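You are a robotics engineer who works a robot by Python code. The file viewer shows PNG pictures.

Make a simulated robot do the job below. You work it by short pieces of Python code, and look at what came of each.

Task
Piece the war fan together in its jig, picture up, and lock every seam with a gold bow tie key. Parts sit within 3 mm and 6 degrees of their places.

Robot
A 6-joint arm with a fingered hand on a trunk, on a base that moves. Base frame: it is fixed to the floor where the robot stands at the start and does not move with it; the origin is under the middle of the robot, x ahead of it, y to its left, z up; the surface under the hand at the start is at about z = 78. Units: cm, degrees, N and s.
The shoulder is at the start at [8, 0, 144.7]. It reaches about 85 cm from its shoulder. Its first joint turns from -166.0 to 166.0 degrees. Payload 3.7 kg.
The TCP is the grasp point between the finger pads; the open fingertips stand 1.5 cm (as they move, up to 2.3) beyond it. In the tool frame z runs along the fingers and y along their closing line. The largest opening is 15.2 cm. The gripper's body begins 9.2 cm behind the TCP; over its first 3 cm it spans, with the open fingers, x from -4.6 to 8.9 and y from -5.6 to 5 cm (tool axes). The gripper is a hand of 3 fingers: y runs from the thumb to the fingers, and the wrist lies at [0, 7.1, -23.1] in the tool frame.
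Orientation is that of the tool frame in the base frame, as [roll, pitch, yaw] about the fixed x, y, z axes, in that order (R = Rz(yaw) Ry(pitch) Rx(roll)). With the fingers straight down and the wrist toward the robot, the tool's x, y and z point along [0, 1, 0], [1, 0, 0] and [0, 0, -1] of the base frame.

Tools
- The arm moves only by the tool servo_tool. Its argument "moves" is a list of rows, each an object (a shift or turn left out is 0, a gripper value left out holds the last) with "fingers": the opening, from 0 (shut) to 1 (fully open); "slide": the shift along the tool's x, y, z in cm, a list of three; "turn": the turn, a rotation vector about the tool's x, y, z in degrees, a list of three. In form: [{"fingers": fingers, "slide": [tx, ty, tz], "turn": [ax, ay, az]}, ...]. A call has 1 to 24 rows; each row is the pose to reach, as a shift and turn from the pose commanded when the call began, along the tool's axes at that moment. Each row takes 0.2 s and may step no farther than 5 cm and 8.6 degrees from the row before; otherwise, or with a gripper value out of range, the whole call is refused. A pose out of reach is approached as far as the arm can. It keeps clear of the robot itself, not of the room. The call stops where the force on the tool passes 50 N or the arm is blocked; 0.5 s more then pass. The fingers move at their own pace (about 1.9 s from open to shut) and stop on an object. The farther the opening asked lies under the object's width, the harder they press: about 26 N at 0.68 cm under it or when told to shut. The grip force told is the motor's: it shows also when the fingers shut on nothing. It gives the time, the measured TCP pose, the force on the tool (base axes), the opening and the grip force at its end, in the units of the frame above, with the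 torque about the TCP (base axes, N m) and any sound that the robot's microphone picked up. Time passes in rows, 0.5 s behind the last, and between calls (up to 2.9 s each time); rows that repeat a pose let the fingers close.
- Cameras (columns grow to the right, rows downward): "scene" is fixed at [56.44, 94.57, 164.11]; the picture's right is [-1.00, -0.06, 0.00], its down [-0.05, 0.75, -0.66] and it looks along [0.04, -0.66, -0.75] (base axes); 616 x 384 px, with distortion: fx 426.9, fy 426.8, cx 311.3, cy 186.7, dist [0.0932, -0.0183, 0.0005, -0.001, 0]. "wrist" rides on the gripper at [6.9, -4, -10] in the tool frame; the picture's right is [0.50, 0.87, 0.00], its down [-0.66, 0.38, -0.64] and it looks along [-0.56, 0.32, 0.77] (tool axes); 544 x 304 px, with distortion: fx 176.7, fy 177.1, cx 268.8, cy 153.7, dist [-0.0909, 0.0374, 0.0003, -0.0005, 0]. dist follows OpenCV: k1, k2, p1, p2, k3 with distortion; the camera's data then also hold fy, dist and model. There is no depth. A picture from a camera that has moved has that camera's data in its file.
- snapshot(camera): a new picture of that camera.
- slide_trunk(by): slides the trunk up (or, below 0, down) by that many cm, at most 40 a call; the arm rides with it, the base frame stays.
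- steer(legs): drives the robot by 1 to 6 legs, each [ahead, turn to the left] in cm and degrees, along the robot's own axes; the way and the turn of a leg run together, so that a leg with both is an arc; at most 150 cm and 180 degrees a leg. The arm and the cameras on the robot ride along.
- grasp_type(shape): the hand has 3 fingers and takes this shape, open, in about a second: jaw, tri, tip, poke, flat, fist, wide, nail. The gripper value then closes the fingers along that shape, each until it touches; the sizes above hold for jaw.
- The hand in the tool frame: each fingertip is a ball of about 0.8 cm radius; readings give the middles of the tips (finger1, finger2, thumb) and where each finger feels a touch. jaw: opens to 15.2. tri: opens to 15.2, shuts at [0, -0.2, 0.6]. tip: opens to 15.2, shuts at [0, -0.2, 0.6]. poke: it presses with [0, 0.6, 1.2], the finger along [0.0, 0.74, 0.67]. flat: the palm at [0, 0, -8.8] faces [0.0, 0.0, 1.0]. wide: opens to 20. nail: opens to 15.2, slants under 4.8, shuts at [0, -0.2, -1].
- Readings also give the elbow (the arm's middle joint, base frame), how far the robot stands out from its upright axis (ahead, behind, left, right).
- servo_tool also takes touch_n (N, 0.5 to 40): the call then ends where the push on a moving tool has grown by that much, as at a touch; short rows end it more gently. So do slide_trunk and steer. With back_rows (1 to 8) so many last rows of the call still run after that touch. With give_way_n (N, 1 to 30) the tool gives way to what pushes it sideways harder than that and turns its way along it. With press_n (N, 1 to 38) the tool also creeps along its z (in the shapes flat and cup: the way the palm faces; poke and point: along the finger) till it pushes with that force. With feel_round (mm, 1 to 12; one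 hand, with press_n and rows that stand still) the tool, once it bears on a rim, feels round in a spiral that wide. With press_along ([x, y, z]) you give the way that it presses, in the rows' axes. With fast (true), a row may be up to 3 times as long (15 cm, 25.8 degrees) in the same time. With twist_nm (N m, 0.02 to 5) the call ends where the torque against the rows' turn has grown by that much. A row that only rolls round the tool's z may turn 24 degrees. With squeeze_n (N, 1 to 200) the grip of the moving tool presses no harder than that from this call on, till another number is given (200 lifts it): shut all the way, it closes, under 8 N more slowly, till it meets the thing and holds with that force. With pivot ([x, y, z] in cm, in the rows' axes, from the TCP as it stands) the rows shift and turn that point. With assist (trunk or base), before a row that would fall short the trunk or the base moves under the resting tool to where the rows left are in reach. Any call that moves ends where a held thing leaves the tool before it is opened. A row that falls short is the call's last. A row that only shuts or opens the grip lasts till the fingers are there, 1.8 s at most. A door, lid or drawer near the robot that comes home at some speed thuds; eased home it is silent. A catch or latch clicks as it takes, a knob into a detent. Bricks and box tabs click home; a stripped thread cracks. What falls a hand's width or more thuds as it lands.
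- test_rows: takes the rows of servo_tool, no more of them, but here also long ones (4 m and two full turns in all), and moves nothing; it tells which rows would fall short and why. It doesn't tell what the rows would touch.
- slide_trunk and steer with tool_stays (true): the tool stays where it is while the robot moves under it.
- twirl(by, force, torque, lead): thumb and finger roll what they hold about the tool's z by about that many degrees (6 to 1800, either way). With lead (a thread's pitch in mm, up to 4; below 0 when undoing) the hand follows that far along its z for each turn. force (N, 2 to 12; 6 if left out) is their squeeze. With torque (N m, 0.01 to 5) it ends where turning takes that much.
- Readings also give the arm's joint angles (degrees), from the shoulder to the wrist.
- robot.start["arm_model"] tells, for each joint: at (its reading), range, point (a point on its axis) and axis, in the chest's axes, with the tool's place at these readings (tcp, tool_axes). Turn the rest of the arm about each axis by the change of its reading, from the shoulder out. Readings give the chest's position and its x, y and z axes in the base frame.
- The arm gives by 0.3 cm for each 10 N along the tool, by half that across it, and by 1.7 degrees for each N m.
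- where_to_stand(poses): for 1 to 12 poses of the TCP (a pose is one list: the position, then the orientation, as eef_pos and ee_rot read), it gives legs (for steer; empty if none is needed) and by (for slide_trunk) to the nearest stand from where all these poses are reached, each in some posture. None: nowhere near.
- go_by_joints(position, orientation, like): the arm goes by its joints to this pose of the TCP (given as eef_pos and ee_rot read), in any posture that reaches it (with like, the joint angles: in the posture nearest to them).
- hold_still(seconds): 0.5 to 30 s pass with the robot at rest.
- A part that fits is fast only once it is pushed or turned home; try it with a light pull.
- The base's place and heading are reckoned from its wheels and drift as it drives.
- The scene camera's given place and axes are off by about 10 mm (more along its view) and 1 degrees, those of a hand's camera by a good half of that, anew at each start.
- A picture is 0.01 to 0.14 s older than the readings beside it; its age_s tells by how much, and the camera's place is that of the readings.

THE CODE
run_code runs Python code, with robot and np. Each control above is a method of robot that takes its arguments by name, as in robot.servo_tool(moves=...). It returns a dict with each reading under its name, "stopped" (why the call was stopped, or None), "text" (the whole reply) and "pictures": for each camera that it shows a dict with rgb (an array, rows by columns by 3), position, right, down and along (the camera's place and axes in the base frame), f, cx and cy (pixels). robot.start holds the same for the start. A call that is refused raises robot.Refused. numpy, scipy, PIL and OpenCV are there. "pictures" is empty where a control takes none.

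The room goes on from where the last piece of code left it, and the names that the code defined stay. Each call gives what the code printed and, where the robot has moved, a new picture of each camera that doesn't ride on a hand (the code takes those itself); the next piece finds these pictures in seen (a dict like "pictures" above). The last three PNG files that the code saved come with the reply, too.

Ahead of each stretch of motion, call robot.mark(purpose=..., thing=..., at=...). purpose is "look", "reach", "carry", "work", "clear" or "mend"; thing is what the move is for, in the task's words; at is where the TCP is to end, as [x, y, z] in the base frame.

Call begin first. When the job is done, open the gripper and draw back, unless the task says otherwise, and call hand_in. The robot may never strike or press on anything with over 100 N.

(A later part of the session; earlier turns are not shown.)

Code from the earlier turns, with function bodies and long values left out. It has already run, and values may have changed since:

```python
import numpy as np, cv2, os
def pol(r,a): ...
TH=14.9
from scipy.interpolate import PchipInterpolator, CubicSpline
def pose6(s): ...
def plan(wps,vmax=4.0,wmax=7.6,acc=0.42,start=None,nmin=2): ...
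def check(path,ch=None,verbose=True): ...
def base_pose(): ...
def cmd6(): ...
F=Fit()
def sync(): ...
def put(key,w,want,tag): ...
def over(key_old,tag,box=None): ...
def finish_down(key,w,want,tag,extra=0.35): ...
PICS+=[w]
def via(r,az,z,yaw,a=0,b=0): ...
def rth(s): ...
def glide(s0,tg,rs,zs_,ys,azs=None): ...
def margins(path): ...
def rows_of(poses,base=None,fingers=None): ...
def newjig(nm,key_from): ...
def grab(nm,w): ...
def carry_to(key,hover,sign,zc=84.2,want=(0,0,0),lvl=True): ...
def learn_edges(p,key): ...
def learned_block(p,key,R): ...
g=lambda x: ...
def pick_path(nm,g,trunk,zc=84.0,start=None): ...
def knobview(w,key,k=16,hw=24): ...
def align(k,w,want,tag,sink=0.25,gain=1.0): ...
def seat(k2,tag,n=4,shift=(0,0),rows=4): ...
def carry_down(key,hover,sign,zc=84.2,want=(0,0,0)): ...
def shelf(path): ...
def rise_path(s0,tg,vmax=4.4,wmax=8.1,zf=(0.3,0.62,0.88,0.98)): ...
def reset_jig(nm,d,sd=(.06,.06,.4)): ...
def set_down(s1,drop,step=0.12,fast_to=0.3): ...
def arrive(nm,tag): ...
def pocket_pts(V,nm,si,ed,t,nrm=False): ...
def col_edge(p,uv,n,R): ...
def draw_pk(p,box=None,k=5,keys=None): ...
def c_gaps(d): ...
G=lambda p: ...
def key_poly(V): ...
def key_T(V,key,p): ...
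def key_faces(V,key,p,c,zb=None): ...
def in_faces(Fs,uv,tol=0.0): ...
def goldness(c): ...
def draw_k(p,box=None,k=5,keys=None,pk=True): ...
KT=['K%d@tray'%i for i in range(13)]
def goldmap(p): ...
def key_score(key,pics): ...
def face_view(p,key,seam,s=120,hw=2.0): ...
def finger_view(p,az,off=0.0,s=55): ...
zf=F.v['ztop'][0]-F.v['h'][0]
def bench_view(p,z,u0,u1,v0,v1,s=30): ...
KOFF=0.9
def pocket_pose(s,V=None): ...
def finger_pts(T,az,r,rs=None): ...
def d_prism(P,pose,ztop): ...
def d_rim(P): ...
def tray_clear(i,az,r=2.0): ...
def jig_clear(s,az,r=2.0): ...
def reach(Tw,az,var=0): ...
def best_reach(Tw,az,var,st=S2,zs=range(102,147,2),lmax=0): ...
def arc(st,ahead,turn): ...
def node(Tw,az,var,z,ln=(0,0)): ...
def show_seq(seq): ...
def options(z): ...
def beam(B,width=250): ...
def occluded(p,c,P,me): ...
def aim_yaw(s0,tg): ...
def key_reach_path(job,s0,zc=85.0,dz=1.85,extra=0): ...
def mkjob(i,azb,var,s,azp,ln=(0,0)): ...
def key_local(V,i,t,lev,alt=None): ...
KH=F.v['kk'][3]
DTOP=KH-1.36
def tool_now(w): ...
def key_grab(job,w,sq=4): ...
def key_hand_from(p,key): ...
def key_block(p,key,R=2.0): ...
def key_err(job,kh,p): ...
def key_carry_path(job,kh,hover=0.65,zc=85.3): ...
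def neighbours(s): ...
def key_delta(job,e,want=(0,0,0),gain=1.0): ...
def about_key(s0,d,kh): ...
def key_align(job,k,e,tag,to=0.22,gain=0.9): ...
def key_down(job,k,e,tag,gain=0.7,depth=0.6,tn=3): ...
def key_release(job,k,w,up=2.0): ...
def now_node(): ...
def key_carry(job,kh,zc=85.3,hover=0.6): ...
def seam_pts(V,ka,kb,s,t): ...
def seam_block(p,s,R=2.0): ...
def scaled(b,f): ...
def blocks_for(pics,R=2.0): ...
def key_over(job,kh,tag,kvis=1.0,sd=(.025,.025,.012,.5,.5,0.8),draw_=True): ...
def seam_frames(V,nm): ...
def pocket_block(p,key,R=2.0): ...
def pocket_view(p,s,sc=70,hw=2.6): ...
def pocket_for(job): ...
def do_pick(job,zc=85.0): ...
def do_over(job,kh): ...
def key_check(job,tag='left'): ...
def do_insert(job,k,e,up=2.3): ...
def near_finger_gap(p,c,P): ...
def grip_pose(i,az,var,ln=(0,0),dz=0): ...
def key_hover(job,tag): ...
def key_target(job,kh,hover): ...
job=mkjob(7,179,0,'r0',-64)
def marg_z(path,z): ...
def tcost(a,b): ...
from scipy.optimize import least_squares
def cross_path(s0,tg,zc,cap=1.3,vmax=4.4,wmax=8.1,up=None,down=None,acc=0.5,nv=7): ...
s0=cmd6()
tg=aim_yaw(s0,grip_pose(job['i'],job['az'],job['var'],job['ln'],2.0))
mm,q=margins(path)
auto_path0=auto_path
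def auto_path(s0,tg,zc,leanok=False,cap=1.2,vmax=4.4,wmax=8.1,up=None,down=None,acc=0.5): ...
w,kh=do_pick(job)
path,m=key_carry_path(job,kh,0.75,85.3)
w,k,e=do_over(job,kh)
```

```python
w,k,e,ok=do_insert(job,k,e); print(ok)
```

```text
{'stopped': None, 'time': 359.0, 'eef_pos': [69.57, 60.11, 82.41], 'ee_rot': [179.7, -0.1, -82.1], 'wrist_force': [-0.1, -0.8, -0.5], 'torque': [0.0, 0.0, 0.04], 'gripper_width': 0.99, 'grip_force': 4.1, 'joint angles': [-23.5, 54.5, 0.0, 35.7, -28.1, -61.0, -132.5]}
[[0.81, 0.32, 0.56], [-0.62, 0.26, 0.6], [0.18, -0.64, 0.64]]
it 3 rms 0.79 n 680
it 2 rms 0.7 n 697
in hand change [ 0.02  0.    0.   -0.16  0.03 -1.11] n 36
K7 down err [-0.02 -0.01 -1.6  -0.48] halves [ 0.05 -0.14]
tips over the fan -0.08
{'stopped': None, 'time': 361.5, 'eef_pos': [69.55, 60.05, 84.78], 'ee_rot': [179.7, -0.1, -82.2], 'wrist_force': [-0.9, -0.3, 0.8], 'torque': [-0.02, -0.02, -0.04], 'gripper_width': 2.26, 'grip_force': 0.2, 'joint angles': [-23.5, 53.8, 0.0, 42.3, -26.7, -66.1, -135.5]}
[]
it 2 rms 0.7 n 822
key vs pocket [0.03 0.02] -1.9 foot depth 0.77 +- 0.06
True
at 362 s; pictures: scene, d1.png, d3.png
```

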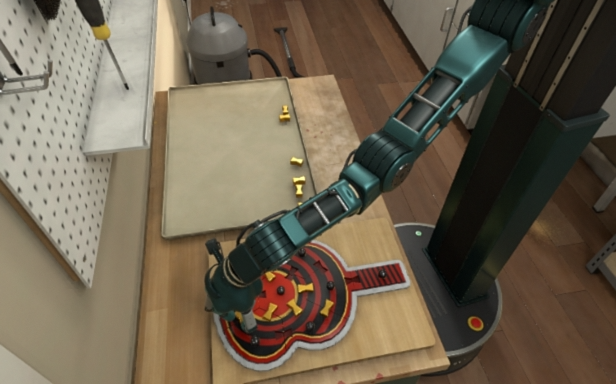

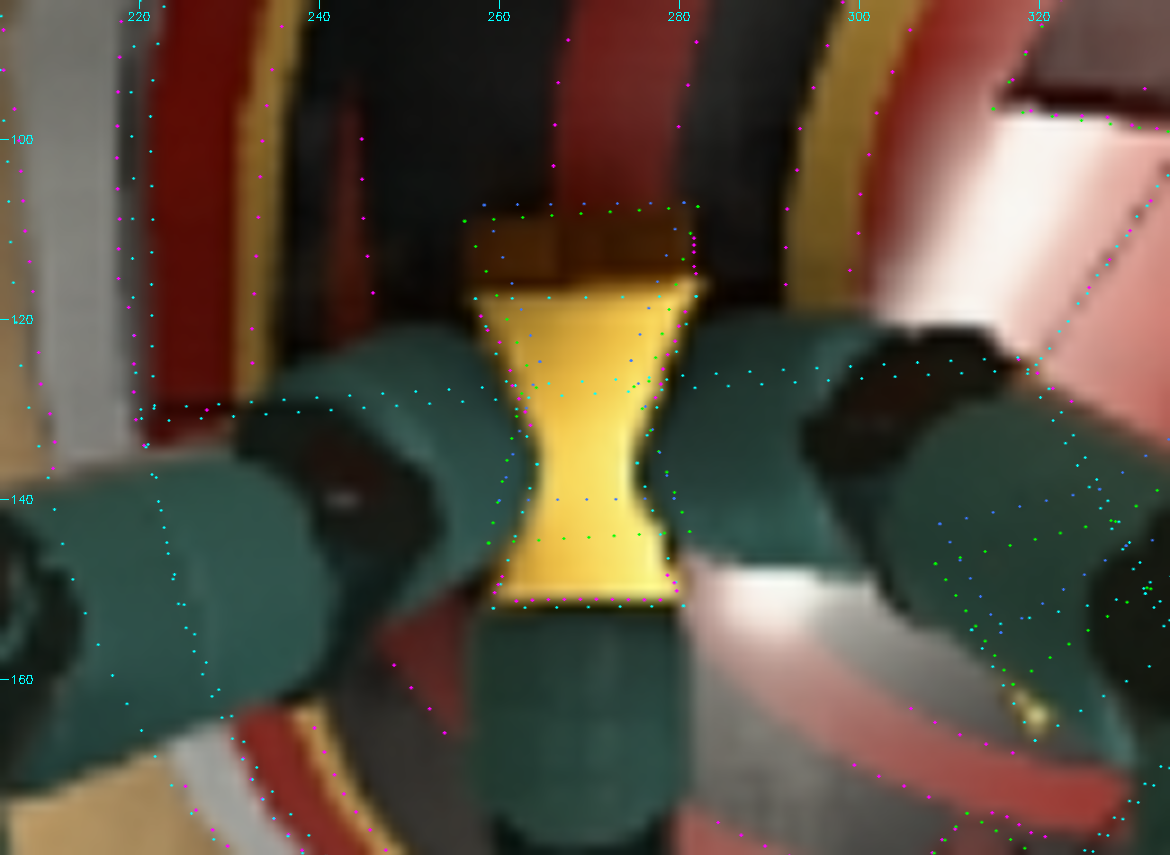

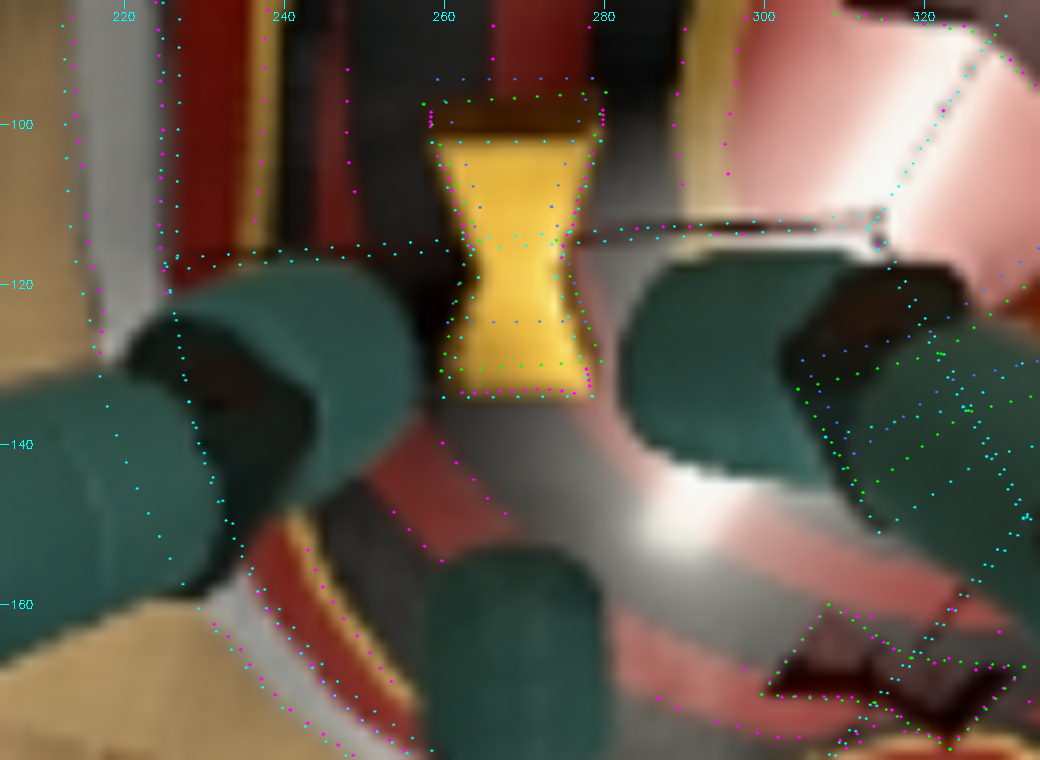

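```python
job=mkjob(9,83,120,'c0',179); print(jig_clear('c0',job['azp']), pocket_pose('c0'))
OFF=np.r_[pol(0.15,TH),0]
q=F.v[KT[9]]; T=np.r_[q[:2]-pol(KOFF,job['az']),zf+KH-DTOP+0.6]+OFF; P=finger_pts(T,job['az'],2.0)
print('rim',d_rim(P).min()-0.85,'K8',d_prism(P,F.v[KT[8]],zf+KH).min()-0.85)
grip_pose0=grip_pose
def grip_pose(i,az,var,ln=(0,0),dz=0):
    s=grip_pose0(i,az,var,ln,dz)
    if i==9: s[:3]+=OFF
    return s
assert d_prism(P,F.v[KT[8]],zf+KH).min()-0.85>0.15
w,kh=do_pick(job)
```

```text
(np.float64(0.4629988307604537), {}) (array([70.04812985, 53.04704845, 14.42236818]), array([-0.03294608, -0.10277192]))
rim 0.24002456590501253 K8 1.5138914623320607
shape [0. 0. 0. 0. 0. 0. 0. 0. 0.] worst margin 2.11
n 20 reach margin 2.1 j6 min -85.9 j7 -136..-129 (max abs 136) elbow z 100.4 j2max 53 j4 44..74
{'stopped': None, 'time': 365.9, 'eef_pos': [70.94, -10.18, 82.51], 'ee_rot': [-179.9, 0.1, -170.1], 'wrist_force': [0.0, 0.4, 0.4], 'torque': [0.0, -0.02, 0.01], 'gripper_width': 2.27, 'grip_force': 0.0, 'joint angles': [49.8, 36.1, 0.0, 72.7, -31.8, -84.0, -129.0]}
it 2 rms 0.6 n 153
K9@tray [ 71.72 -10.38  98.8 ] +- [0.03 0.04 0.5 ]
w116 [-0.14 -0.06 -0.06  0.1   0.02 -0.13] +- [0.03 0.05 0.04 0.06 0.1  0.07]
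shift [ 0.17 -0.02 -1.93  0.1   0.    0.  ]
n 6 reach margin 6.9 j6 min -83.6 j7 -129..-127 (max abs 129) elbow z 100.2 j2max 36 j4 69..72
{'stopped': None, 'time': 367.4, 'eef_pos': [71.05, -10.29, 80.58], 'ee_rot': [-179.8, 0.0, -170.0], 'wrist_force': [0.1, -0.7, -0.3], 'torque': [0.03, -0.01, -0.01], 'gripper_width': 2.27, 'grip_force': 0.2, 'joint angles': [49.7, 36.0, 0.0, 68.8, -32.2, -80.7, -126.8]}
{'stopped': None, 'time': 368.6, 'eef_pos': [71.05, -10.3, 80.54], 'ee_rot': [-179.9, 0.1, -170.0], 'wrist_force': [0.2, -0.3, -0.3], 'torque': [0.02, 0.03, 0.0], 'gripper_width': 1.05, 'grip_force': 3.9, 'joint angles': [49.7, 36.0, 0.0, 68.8, -32.2, -80.6, -126.8]}
[[1.1, 0.7, 0.55], [-1.15, 0.75, 0.57], [0.02, -1.4, 0.62]] [[0.55, 0.43, 0.65], [-0.53, 0.52, 0.58], [-0.02, -0.73, 0.55]]
it 1 rms 0.58 n 148
K9@tray2 [ 71.95 -10.3   99.6 ] +- [0.02 0.02 0.52]
w117 [-0.01  0.   -0.01  0.04 -0.01 -0.07] +- [0.02 0.02 0.03 0.05 0.09 0.05]
in hand [  0.02   0.98   0.34   0.03   0.05 -89.25]
at 369 s; pictures: scene, d1.png, d2.png
```

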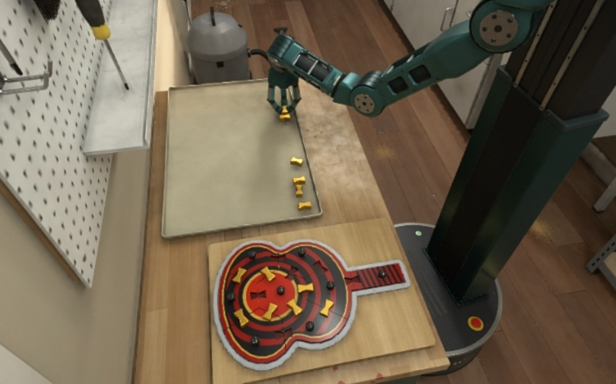

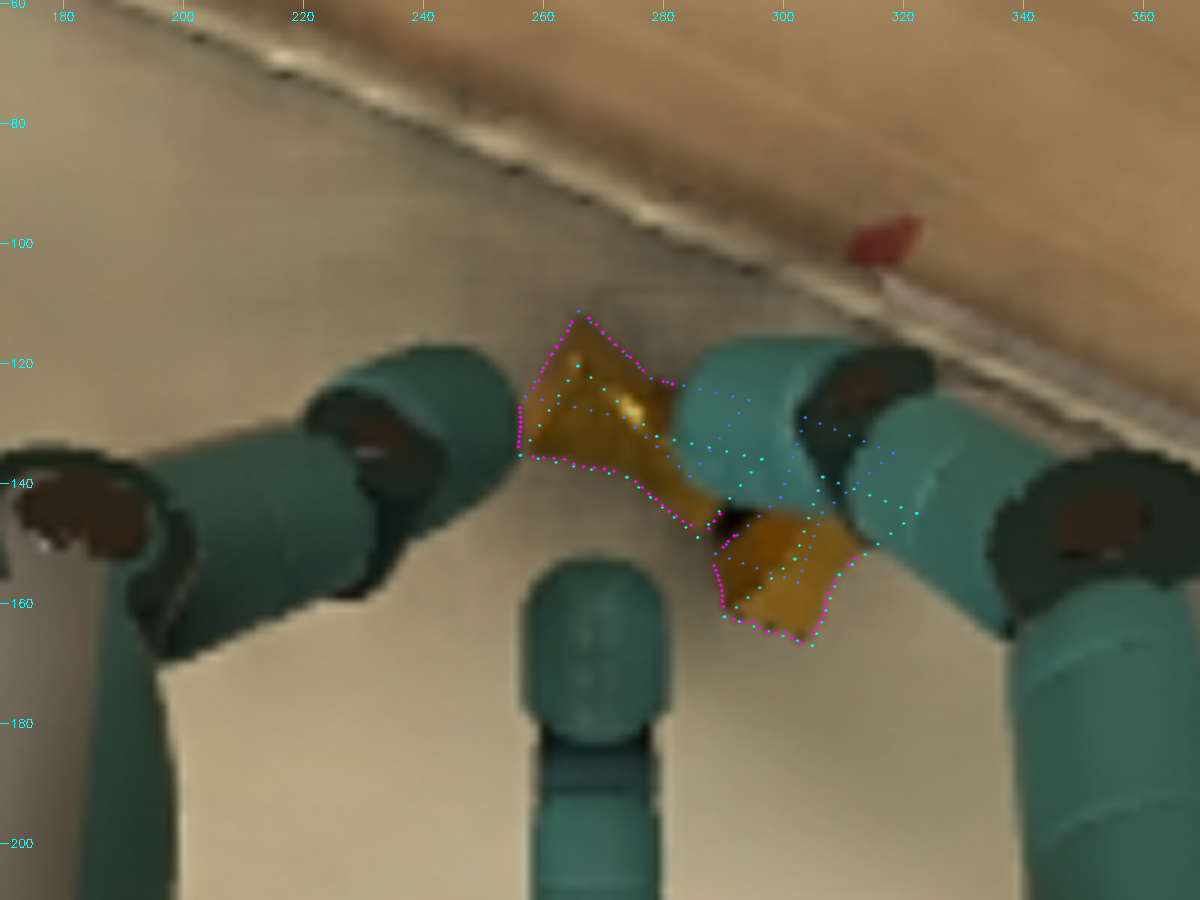

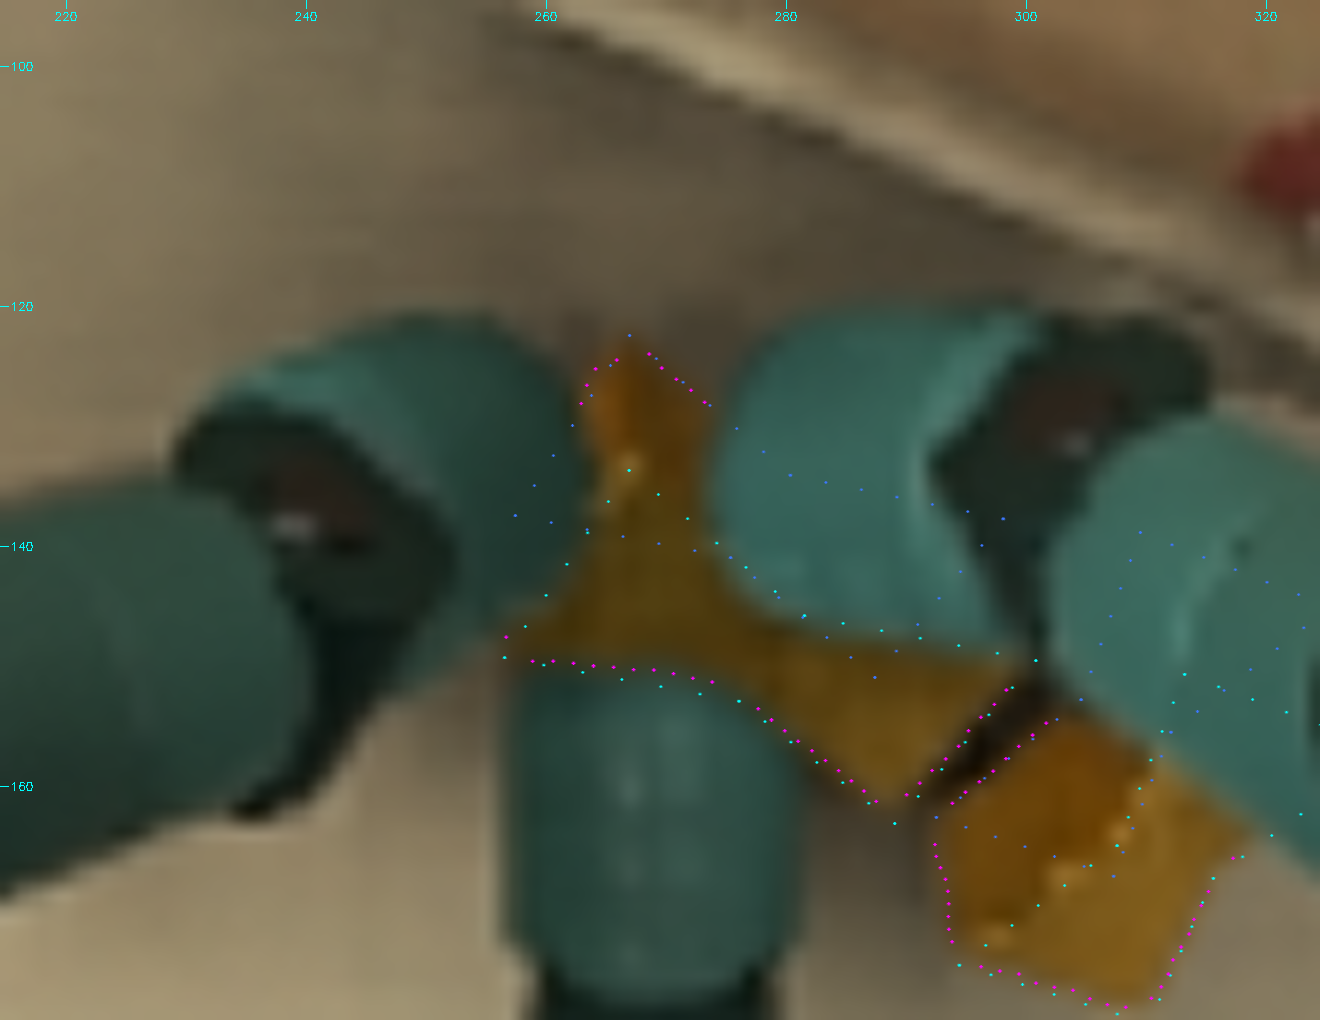

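```python
grip_pose=grip_pose0
w,k,e=do_over(job,kh)
```

```text
shape [0. 0. 0. 0. 0. 0. 0. 0. 0.] worst margin 6.65
n 19 reach margin 6.6 j6 min -86.0 j7 -130..-150 (max abs 151) elbow z 100.5 j2max 40 j4 68..77
{'stopped': None, 'time': 373.2, 'eef_pos': [68.85, 54.15, 83.54], 'ee_rot': [180.0, 0.2, -76.4], 'wrist_force': [0.8, 1.2, 0.3], 'torque': [-0.03, -0.01, -0.01], 'gripper_width': 1.1, 'grip_force': 3.9, 'joint angles': [-19.3, 40.1, 0.0, 67.6, -19.8, -72.6, -149.7]}
it 3 rms 0.75 n 834
it 1 rms 0.64 n 882
in hand change [-0.   -0.04  0.    0.34 -0.09  0.47] n 27
K9 over err [-0.13 -0.12  0.44  0.63] halves [-0.02 -0.11]
{'stopped': None, 'time': 374.0, 'eef_pos': [68.69, 54.2, 83.14], 'ee_rot': [-179.9, 0.3, -76.4], 'wrist_force': [-0.1, -1.0, -0.4], 'torque': [0.05, 0.02, 0.0], 'gripper_width': 1.1, 'grip_force': 3.5, 'joint angles': [-19.1, 39.4, 0.0, 68.0, -19.6, -72.4, -149.8]}
it 3 rms 0.8 n 827
it 1 rms 0.67 n 847
in hand change [-0.   -0.04  0.    0.32 -0.08  0.46] n 33
K9 low err [0.01 0.1  0.27 0.29] halves [-0.02 -0.1 ]
at 374 s; pictures: scene, d1.png
```

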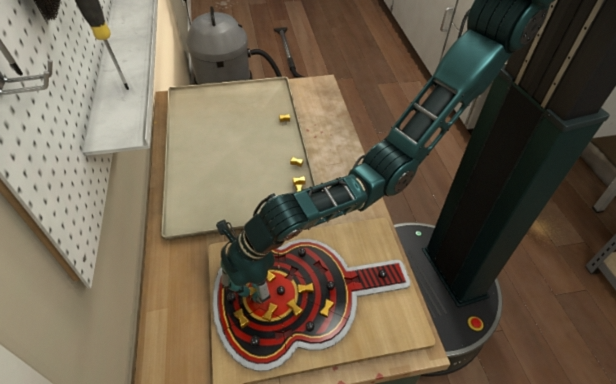

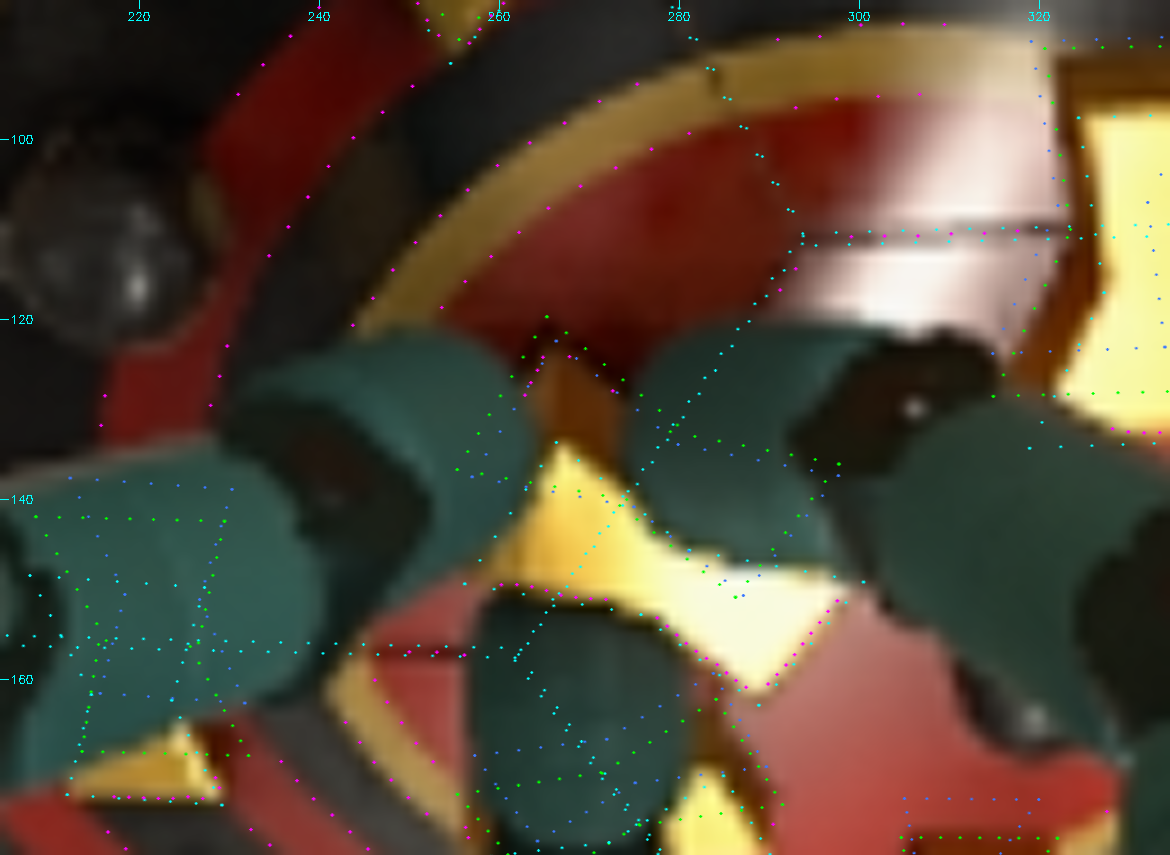

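```python
w,k,e,ok=do_insert(job,k,e); print(ok)
```

```text
{'stopped': None, 'time': 375.6, 'eef_pos': [68.84, 54.13, 82.59], 'ee_rot': [-179.9, 0.2, -77.0], 'wrist_force': [0.0, -1.2, -0.3], 'torque': [0.0, -0.02, -0.03], 'gripper_width': 1.1, 'grip_force': 4.0, 'joint angles': [-19.3, 39.5, 0.0, 66.4, -20.2, -71.2, -148.6]}
[[0.69, 0.57, 0.6], [-0.61, 0.48, 0.65], [-0.02, -0.66, 0.59]]
it 3 rms 0.75 n 805
it 2 rms 0.65 n 836
in hand change [-0.   -0.02  0.    0.32 -0.01  0.51] n 27
K9 down err [-0.02 -0.04 -0.25 -0.36] halves [-0.02 -0.09]
tips over the fan 0.05
{'stopped': None, 'time': 378.0, 'eef_pos': [68.76, 54.21, 84.82], 'ee_rot': [-179.9, 0.2, -77.0], 'wrist_force': [-0.2, 0.2, 0.2], 'torque': [0.0, -0.01, 0.0], 'gripper_width': 2.41, 'grip_force': 0.1, 'joint angles': [-19.2, 40.3, 0.0, 70.0, -19.7, -75.1, -150.2]}
[]
it 3 rms 0.66 n 918
key vs pocket [-0.01 -0.  ] 0.6 foot depth 0.90 +- 0.07
True
at 378 s; pictures: scene, d1.png, d3.png
```

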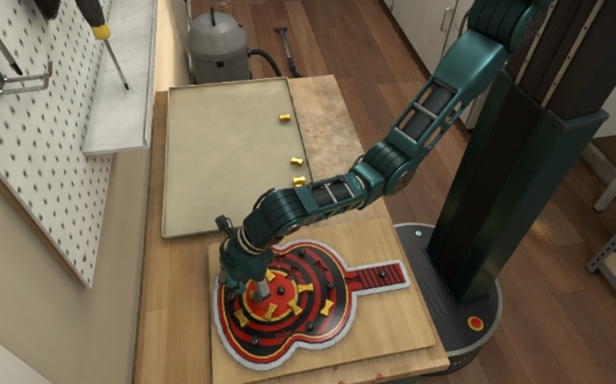

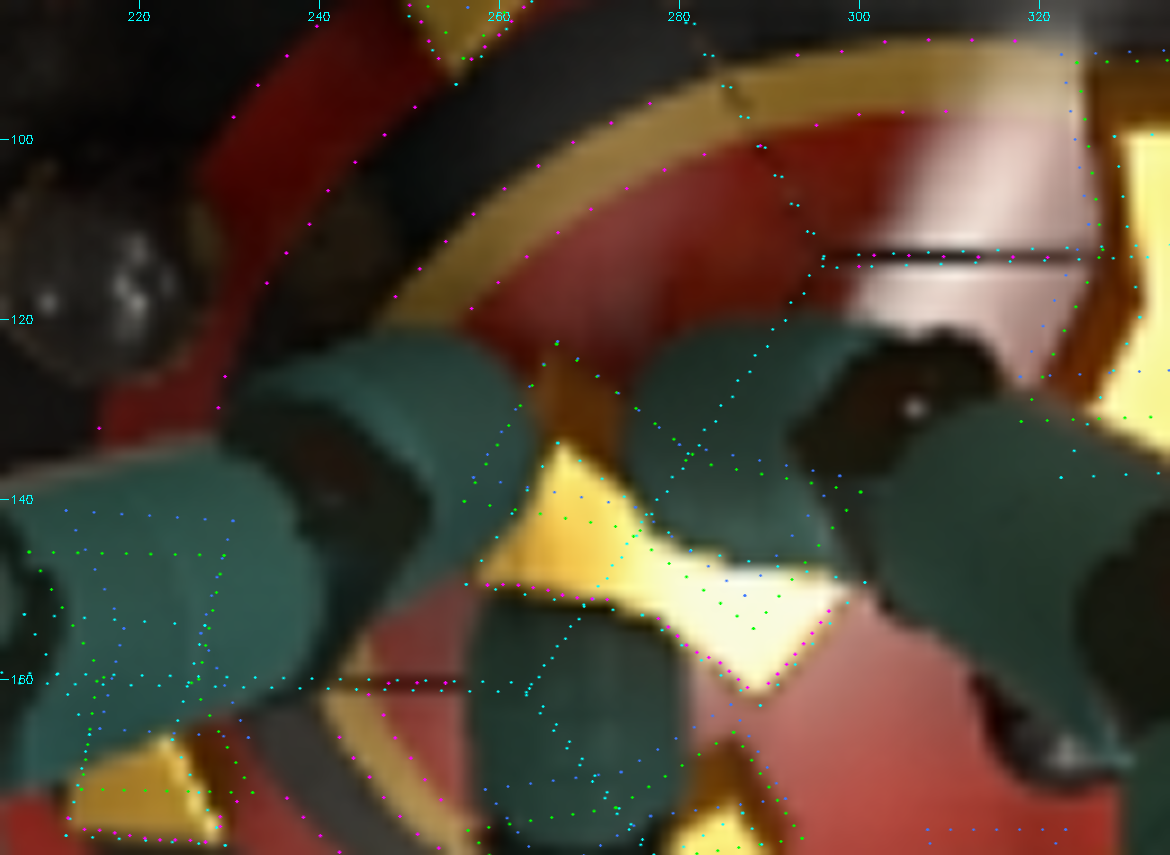

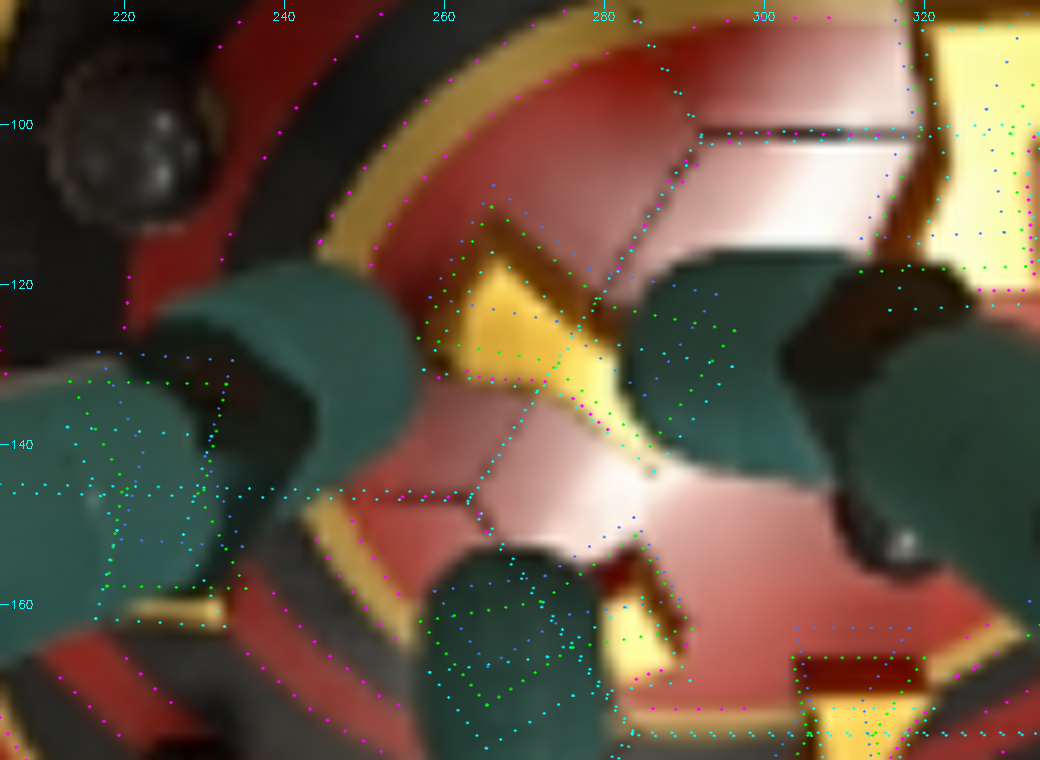

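```python
job=mkjob(8,-179,0,'r1',0); print(jig_clear('r1',job['azp']), pocket_pose('r1'))
w,kh=do_pick(job)
path,m=key_carry_path(job,kh,0.75,85.3); print(m,shelf(path).min()); mm,q=margins(path)
kc=F.v[kh]; print(np.c_[path,mm,q[:,[0,1,3,4,5,6]]].round(1))
```

```text
(np.float64(0.5126206314055987), {}) (array([63.70175831, 60.83183725, 14.52637922]), array([0.02052122, 0.00642681]))
shape [0. 0. 0. 0. 0. 0. 0. 0. 0.] worst margin 4.67
n 17 reach margin 6.5 j6 min -101.0 j7 -149..-105 (max abs 149) elbow z 101.2 j2max 40 j4 68..75
{'stopped': None, 'time': 381.8, 'eef_pos': [71.25, -5.46, 82.47], 'ee_rot': [179.8, 0.0, 166.0], 'wrist_force': [-0.2, -0.4, -1.0], 'torque': [0.0, 0.03, 0.0], 'gripper_width': 2.43, 'grip_force': 0.1, 'joint angles': [43.3, 39.0, 0.0, 67.4, -40.4, -99.6, -104.2]}
it 1 rms 0.73 n 113
K8@tray [71.56 -6.78 13.88] +- [0.04 0.04 0.3 ]
w122 [ 0.06  0.01 -0.01 -0.   -0.02  0.04] +- [0.04 0.04 0.03 0.09 0.1  0.11]
shift [-0.01 -0.18 -1.96 -0.97  0.    0.  ]
n 6 reach margin 5.7 j6 min -99.3 j7 -104..-101 (max abs 104) elbow z 101.3 j2max 39 j4 64..67
{'stopped': None, 'time': 383.2, 'eef_pos': [71.24, -5.72, 80.63], 'ee_rot': [179.9, -0.1, 165.2], 'wrist_force': [0.0, 0.4, -0.6], 'torque': [0.02, 0.01, 0.01], 'gripper_width': 2.43, 'grip_force': 0.1, 'joint angles': [43.5, 38.8, 0.0, 63.6, -40.2, -96.9, -101.2]}
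{'stopped': None, 'time': 384.4, 'eef_pos': [71.26, -5.72, 80.62], 'ee_rot': [179.9, -0.1, 165.2], 'wrist_force': [1.2, 0.1, 0.1], 'torque': [-0.01, -0.02, 0.01], 'gripper_width': 1.33, 'grip_force': 4.3, 'joint angles': [43.5, 38.8, 0.0, 63.6, -40.2, -96.9, -101.2]}
[[1.06, 0.71, 0.57], [-1.2, 0.72, 0.56], [-0.09, -1.38, 0.52]] [[0.63, 0.25, 0.62], [-0.64, 0.43, 0.54], [0.16, -0.77, 0.5]]
it 2 rms 0.5 n 71
K8@tray2 [71.63 -6.78 16.4 ] +- [0.03 0.05 0.67]
w123 [ 0.07 -0.01 -0.09 -0.04 -0.05  0.04] +- [0.03 0.05 0.03 0.09 0.1  0.09]
in hand [   0.75   -0.35    0.41    0.06   -0.01 -147.68]
cross: worst margin 0.68, most lean 20 largest joint step [ 4.  5.  0.  8.  5.  4. 13.] shelf 9.9
n 26 reach margin 0.7 j6 min -112.9 j7 -105..155 (max abs 155) elbow z 101.3 j2max 61 j4 31..73
0.6798330746910395 9.898668308176951
[[  71.2   -5.8   80.9  165.3    0.    -0.     5.9   43.6   38.5   64.8  -40.3  -97.4 -101.9]
 [  71.2   -5.8   81.5  165.3    0.    -0.     5.6   43.6   38.7   65.8  -40.4  -98.3 -102.7]
 [  71.2   -5.8   83.   165.3   -0.     0.     4.8   43.6   39.1   68.3  -40.7 -100.5 -104.6]
 [  72.7   -4.2   84.3  160.3   -1.7    0.2    3.4   42.2   42.9   64.2  -39.8 -104.8  -99.3]
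 [  74.8   -1.7   84.9  152.7   -4.3    0.5    2.2   40.3   47.8   56.   -36.9 -108.3  -89.2]
 [  76.8    0.8   85.2  145.1   -6.9    0.7    1.5   38.5   52.4   47.6  -32.7 -110.4  -78.1]
 [  78.6    3.6   85.5  137.5   -9.4    0.7    1.1   36.5   56.1   40.7  -27.8 -111.6  -66.7]
 [  80.3    6.5   85.7  129.9  -11.9    0.7    1.    34.4   59.1   34.9  -22.4 -111.9  -55.1]
 [  81.7    9.6   85.8  122.3  -14.2    0.6    0.7   32.    60.8   31.6  -17.  -112.2  -43.6]
 [  82.8   12.7   85.9  114.6  -16.3    0.3    0.7   29.3   61.1   31.2  -12.  -112.9  -32. ]
 [  83.9   16.    86.   106.8  -18.4   -0.1    0.7   26.2   61.    31.6   -7.4 -112.9  -20. ]
 [  84.5   19.3   86.    98.9  -19.7   -0.5    0.7   22.8   61.2   31.1   -3.1 -112.5   -7.6]
 [  84.3   22.7   86.    90.9  -19.8   -0.4    0.7   19.3   61.4   30.8    1.2 -112.3    4.8]
 [  83.7   26.2   86.    82.9  -19.9   -0.3    0.8   15.7   60.4   33.     5.6 -112.7   17.4]
 [  82.9   29.6   86.    74.9  -19.9   -0.1    1.    12.1   59.7   34.6    9.8 -111.9   29.8]
 [  81.8   33.    86.    66.9  -19.8    0.1    1.1    8.6   59.2   35.6   13.5 -110.1   42. ]
 [  80.4   36.3   86.    58.9  -19.6    0.4    1.3    5.    58.2   37.6   16.8 -108.1   54. ]
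 [  78.9   39.5   86.    50.9  -19.2    0.6    1.4    1.5   57.9   38.4   19.3 -105.1   65.5]
 [  77.4   42.6   85.9   43.   -18.2    0.7    1.3   -1.6   58.3   37.4   21.4 -100.9   76.1]
 [  75.8   45.6   85.9   35.2  -16.5    0.8    1.2   -4.4   58.6   36.8   23.6  -96.7   86. ]
 [  74.    48.5   85.8   27.4  -14.7    0.8    1.4   -7.    57.9   38.1   25.2  -92.9   95.9]
 [  72.    51.2   85.6   19.7  -12.6    0.4    1.6   -9.5   56.5   40.4   26.4  -89.3  105.7]
 [  69.9   53.7   85.3   12.1  -10.1   -0.1    2.2  -11.9   54.1   44.8   27.1  -86.   115.6]
 [  67.7   56.    85.2    4.5   -7.5   -0.3    3.3  -14.5   50.4   51.8   26.6  -83.3  126. ]
 [  65.2   58.1   85.1   -3.1   -4.9   -0.2    4.9  -17.4   46.1   60.2   24.4  -80.8  136.7]
 [  62.6   60.    85.1  -10.6   -2.2   -0.1    6.6  -20.8   41.9   67.9   20.6  -77.9  147.4]
 [  60.6   61.4   84.9  -16.    -0.3   -0.     5.6  -23.6   39.1   72.5   16.7  -75.5  155.3]
 [  60.4   61.5   83.7  -16.6   -0.1    0.     5.5  -23.9   38.3   71.2   16.4  -73.   155.5]]
at 384 s; pictures: scene, d1.png, d2.png
```

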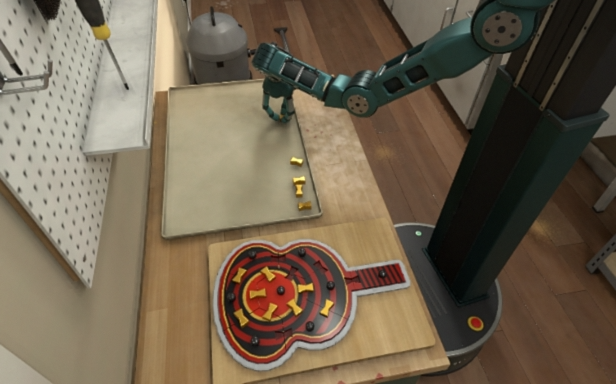

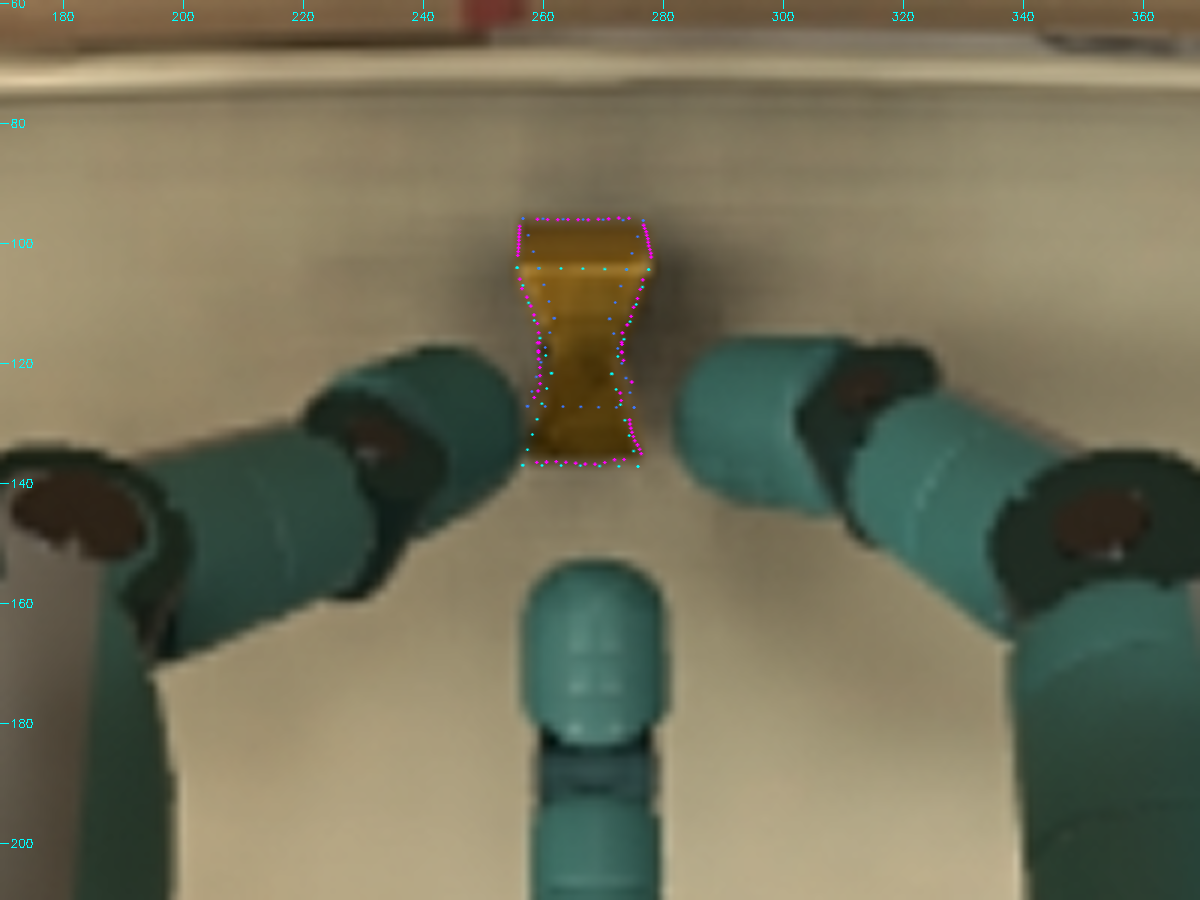

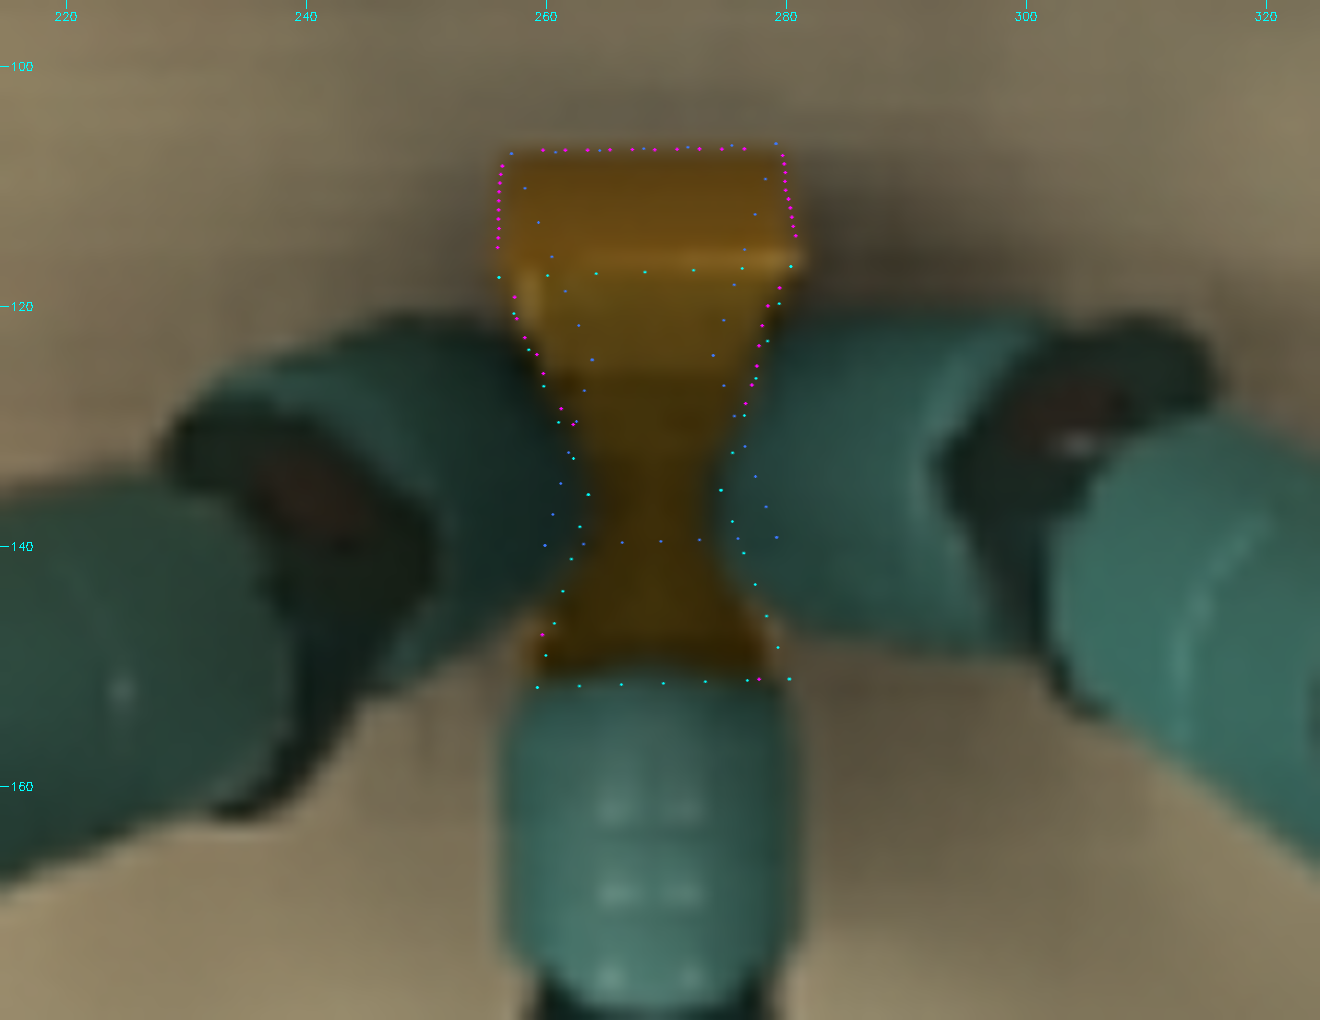

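```python
w,k,e=do_over(job,kh)
```

```text
cross: worst margin 0.68, most lean 20 largest joint step [ 4.  5.  0.  8.  5.  4. 13.] shelf 9.9
n 26 reach margin 0.7 j6 min -112.9 j7 -105..155 (max abs 155) elbow z 101.3 j2max 61 j4 31..73
{'stopped': None, 'time': 391.1, 'eef_pos': [60.59, 61.42, 83.59], 'ee_rot': [-179.9, 0.3, -16.6], 'wrist_force': [0.3, 0.0, 0.0], 'torque': [0.02, 0.01, -0.02], 'gripper_width': 1.35, 'grip_force': 4.1, 'joint angles': [-23.7, 38.4, 0.0, 71.1, 16.8, -73.0, 155.4]}
it 3 rms 0.85 n 664
it 1 rms 0.73 n 680
in hand change [-0.   -0.01  0.   -0.32 -0.4  -0.47] n 30
K8 over err [-0.07 -0.03 -0.74  0.69] halves [0.03 0.04]
{'stopped': None, 'time': 392.2, 'eef_pos': [60.67, 61.54, 83.14], 'ee_rot': [-180.0, 0.2, -16.0], 'wrist_force': [0.1, 0.2, -0.1], 'torque': [-0.01, 0.06, 0.03], 'gripper_width': 1.28, 'grip_force': 4.2, 'joint angles': [-23.5, 38.5, 0.0, 69.8, 17.4, -72.1, 154.4]}
it 3 rms 0.76 n 670
it 1 rms 0.7 n 686
in hand change [ 0.02 -0.02  0.   -0.03 -0.13 -0.28] n 32
K8 low err [ 0.11  0.   -0.1   0.24] halves [0.03 0.05]
at 392 s; pictures: scene, d1.png
```

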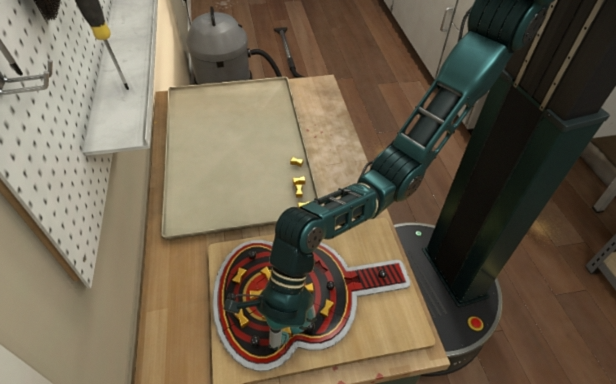

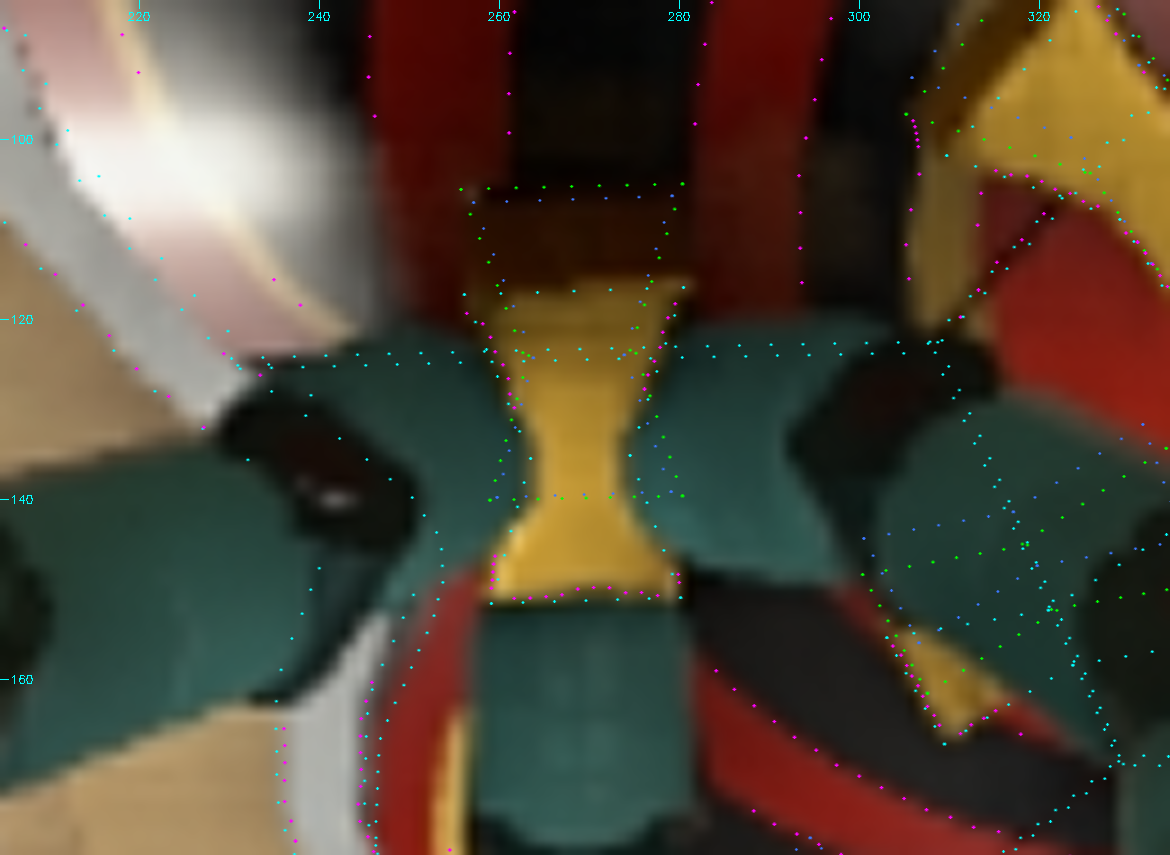

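```python
w,k,e,ok=do_insert(job,k,e); print(ok)
```

```text
{'stopped': "stopped in row 6: the force on the tool changed by as much as was asked; the commanded pose now lies on the row's line, as far along as the tool got", 'time': 394.2, 'eef_pos': [60.55, 61.45, 82.81], 'ee_rot': [-180.0, 0.2, -16.0], 'wrist_force': [0.2, -0.3, -0.5], 'torque': [0.01, 0.01, 0.05], 'gripper_width': 1.28, 'grip_force': 4.4, 'joint angles': [-23.6, 38.4, 0.0, 69.2, 17.4, -71.3, 154.2]}
[[0.68, 0.25, 0.62], [-0.68, 0.4, 0.54], [0.19, -0.84, 0.58]]
it 3 rms 0.77 n 677
it 1 rms 0.71 n 696
in hand change [-0.01 -0.02  0.   -0.15 -0.25 -0.13] n 31
K8 down err [ 0.04  0.05  0.08 -0.16] halves [0.03 0.05]
tips over the fan 0.33
False
at 394 s; pictures: scene, d1.png
```

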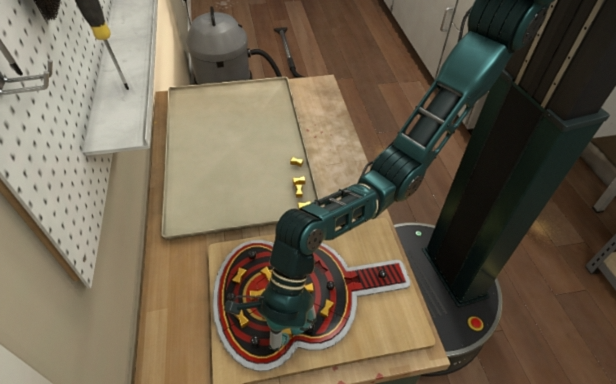

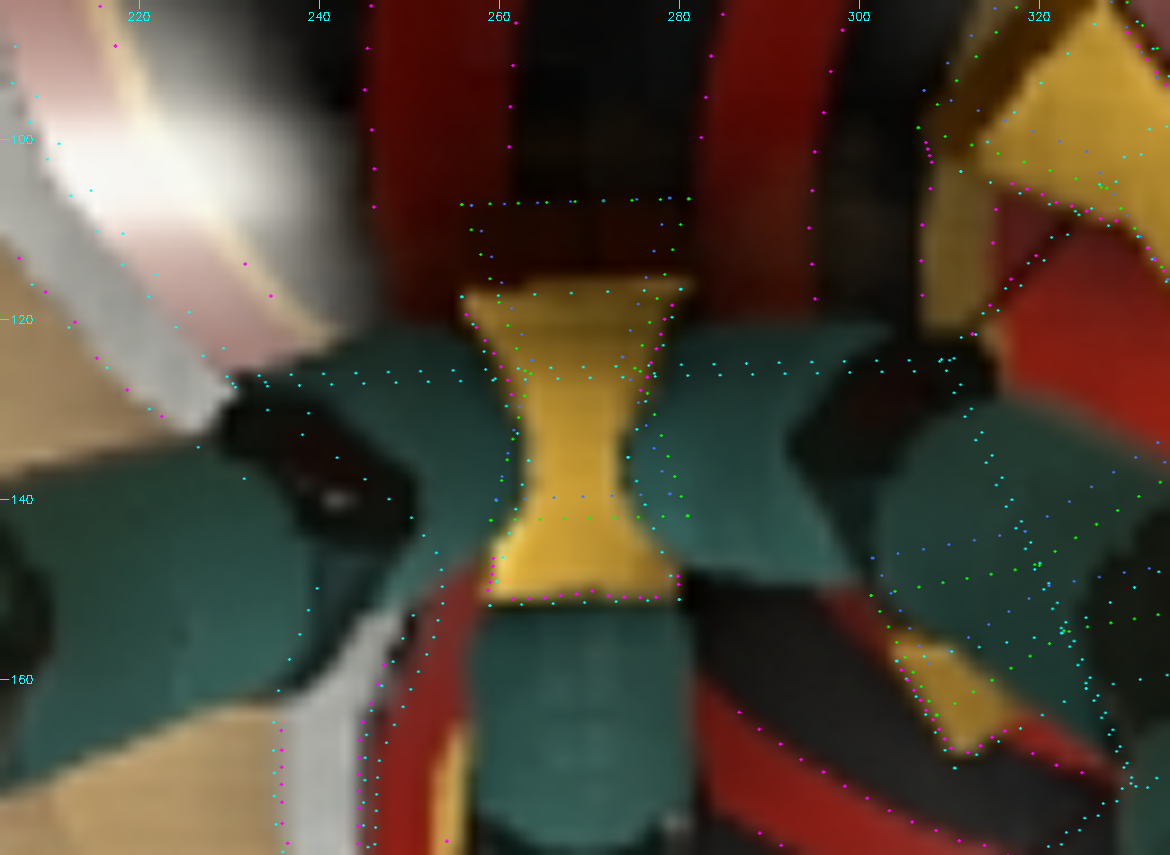

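```python
from PIL import Image
print([ (p['id'],p.get('tag')) for p in PICS[-4:]], list(w.keys()))
def boost(p,box,sc,g=0.45):
    im=(p['rgb'] if 'rgb' in p else p['img']).astype(float)/255; x0,x1,y0,y1=box
    a=(np.clip(im[y0:y1,x0:x1]*2.2,0,1)**g*255).astype(np.uint8); return np.array(Image.fromarray(a).resize(((x1-x0)*sc,(y1-y0)*sc),Image.BICUBIC))
Image.fromarray(np.hstack([boost(p,(248,290,95,160),11) for p in PICS[-3:]])).save('d2.png')
```

```text
[('w121', 'K9 left'), ('w124', 'K8 over'), ('w125', 'K8 low'), ('w126', 'K8 down')] ['position', 'right', 'down', 'along', 'f', 'cx', 'cy', 'fy', 'dist', 'model', 'age_s', 'rgb', 'sd', 'tag', 'state', 'stand', 'id', 'inst', 'filled', 'kvis', 'Tt', 'fm', 'meas']
at 394 s; pictures: d2.png
```

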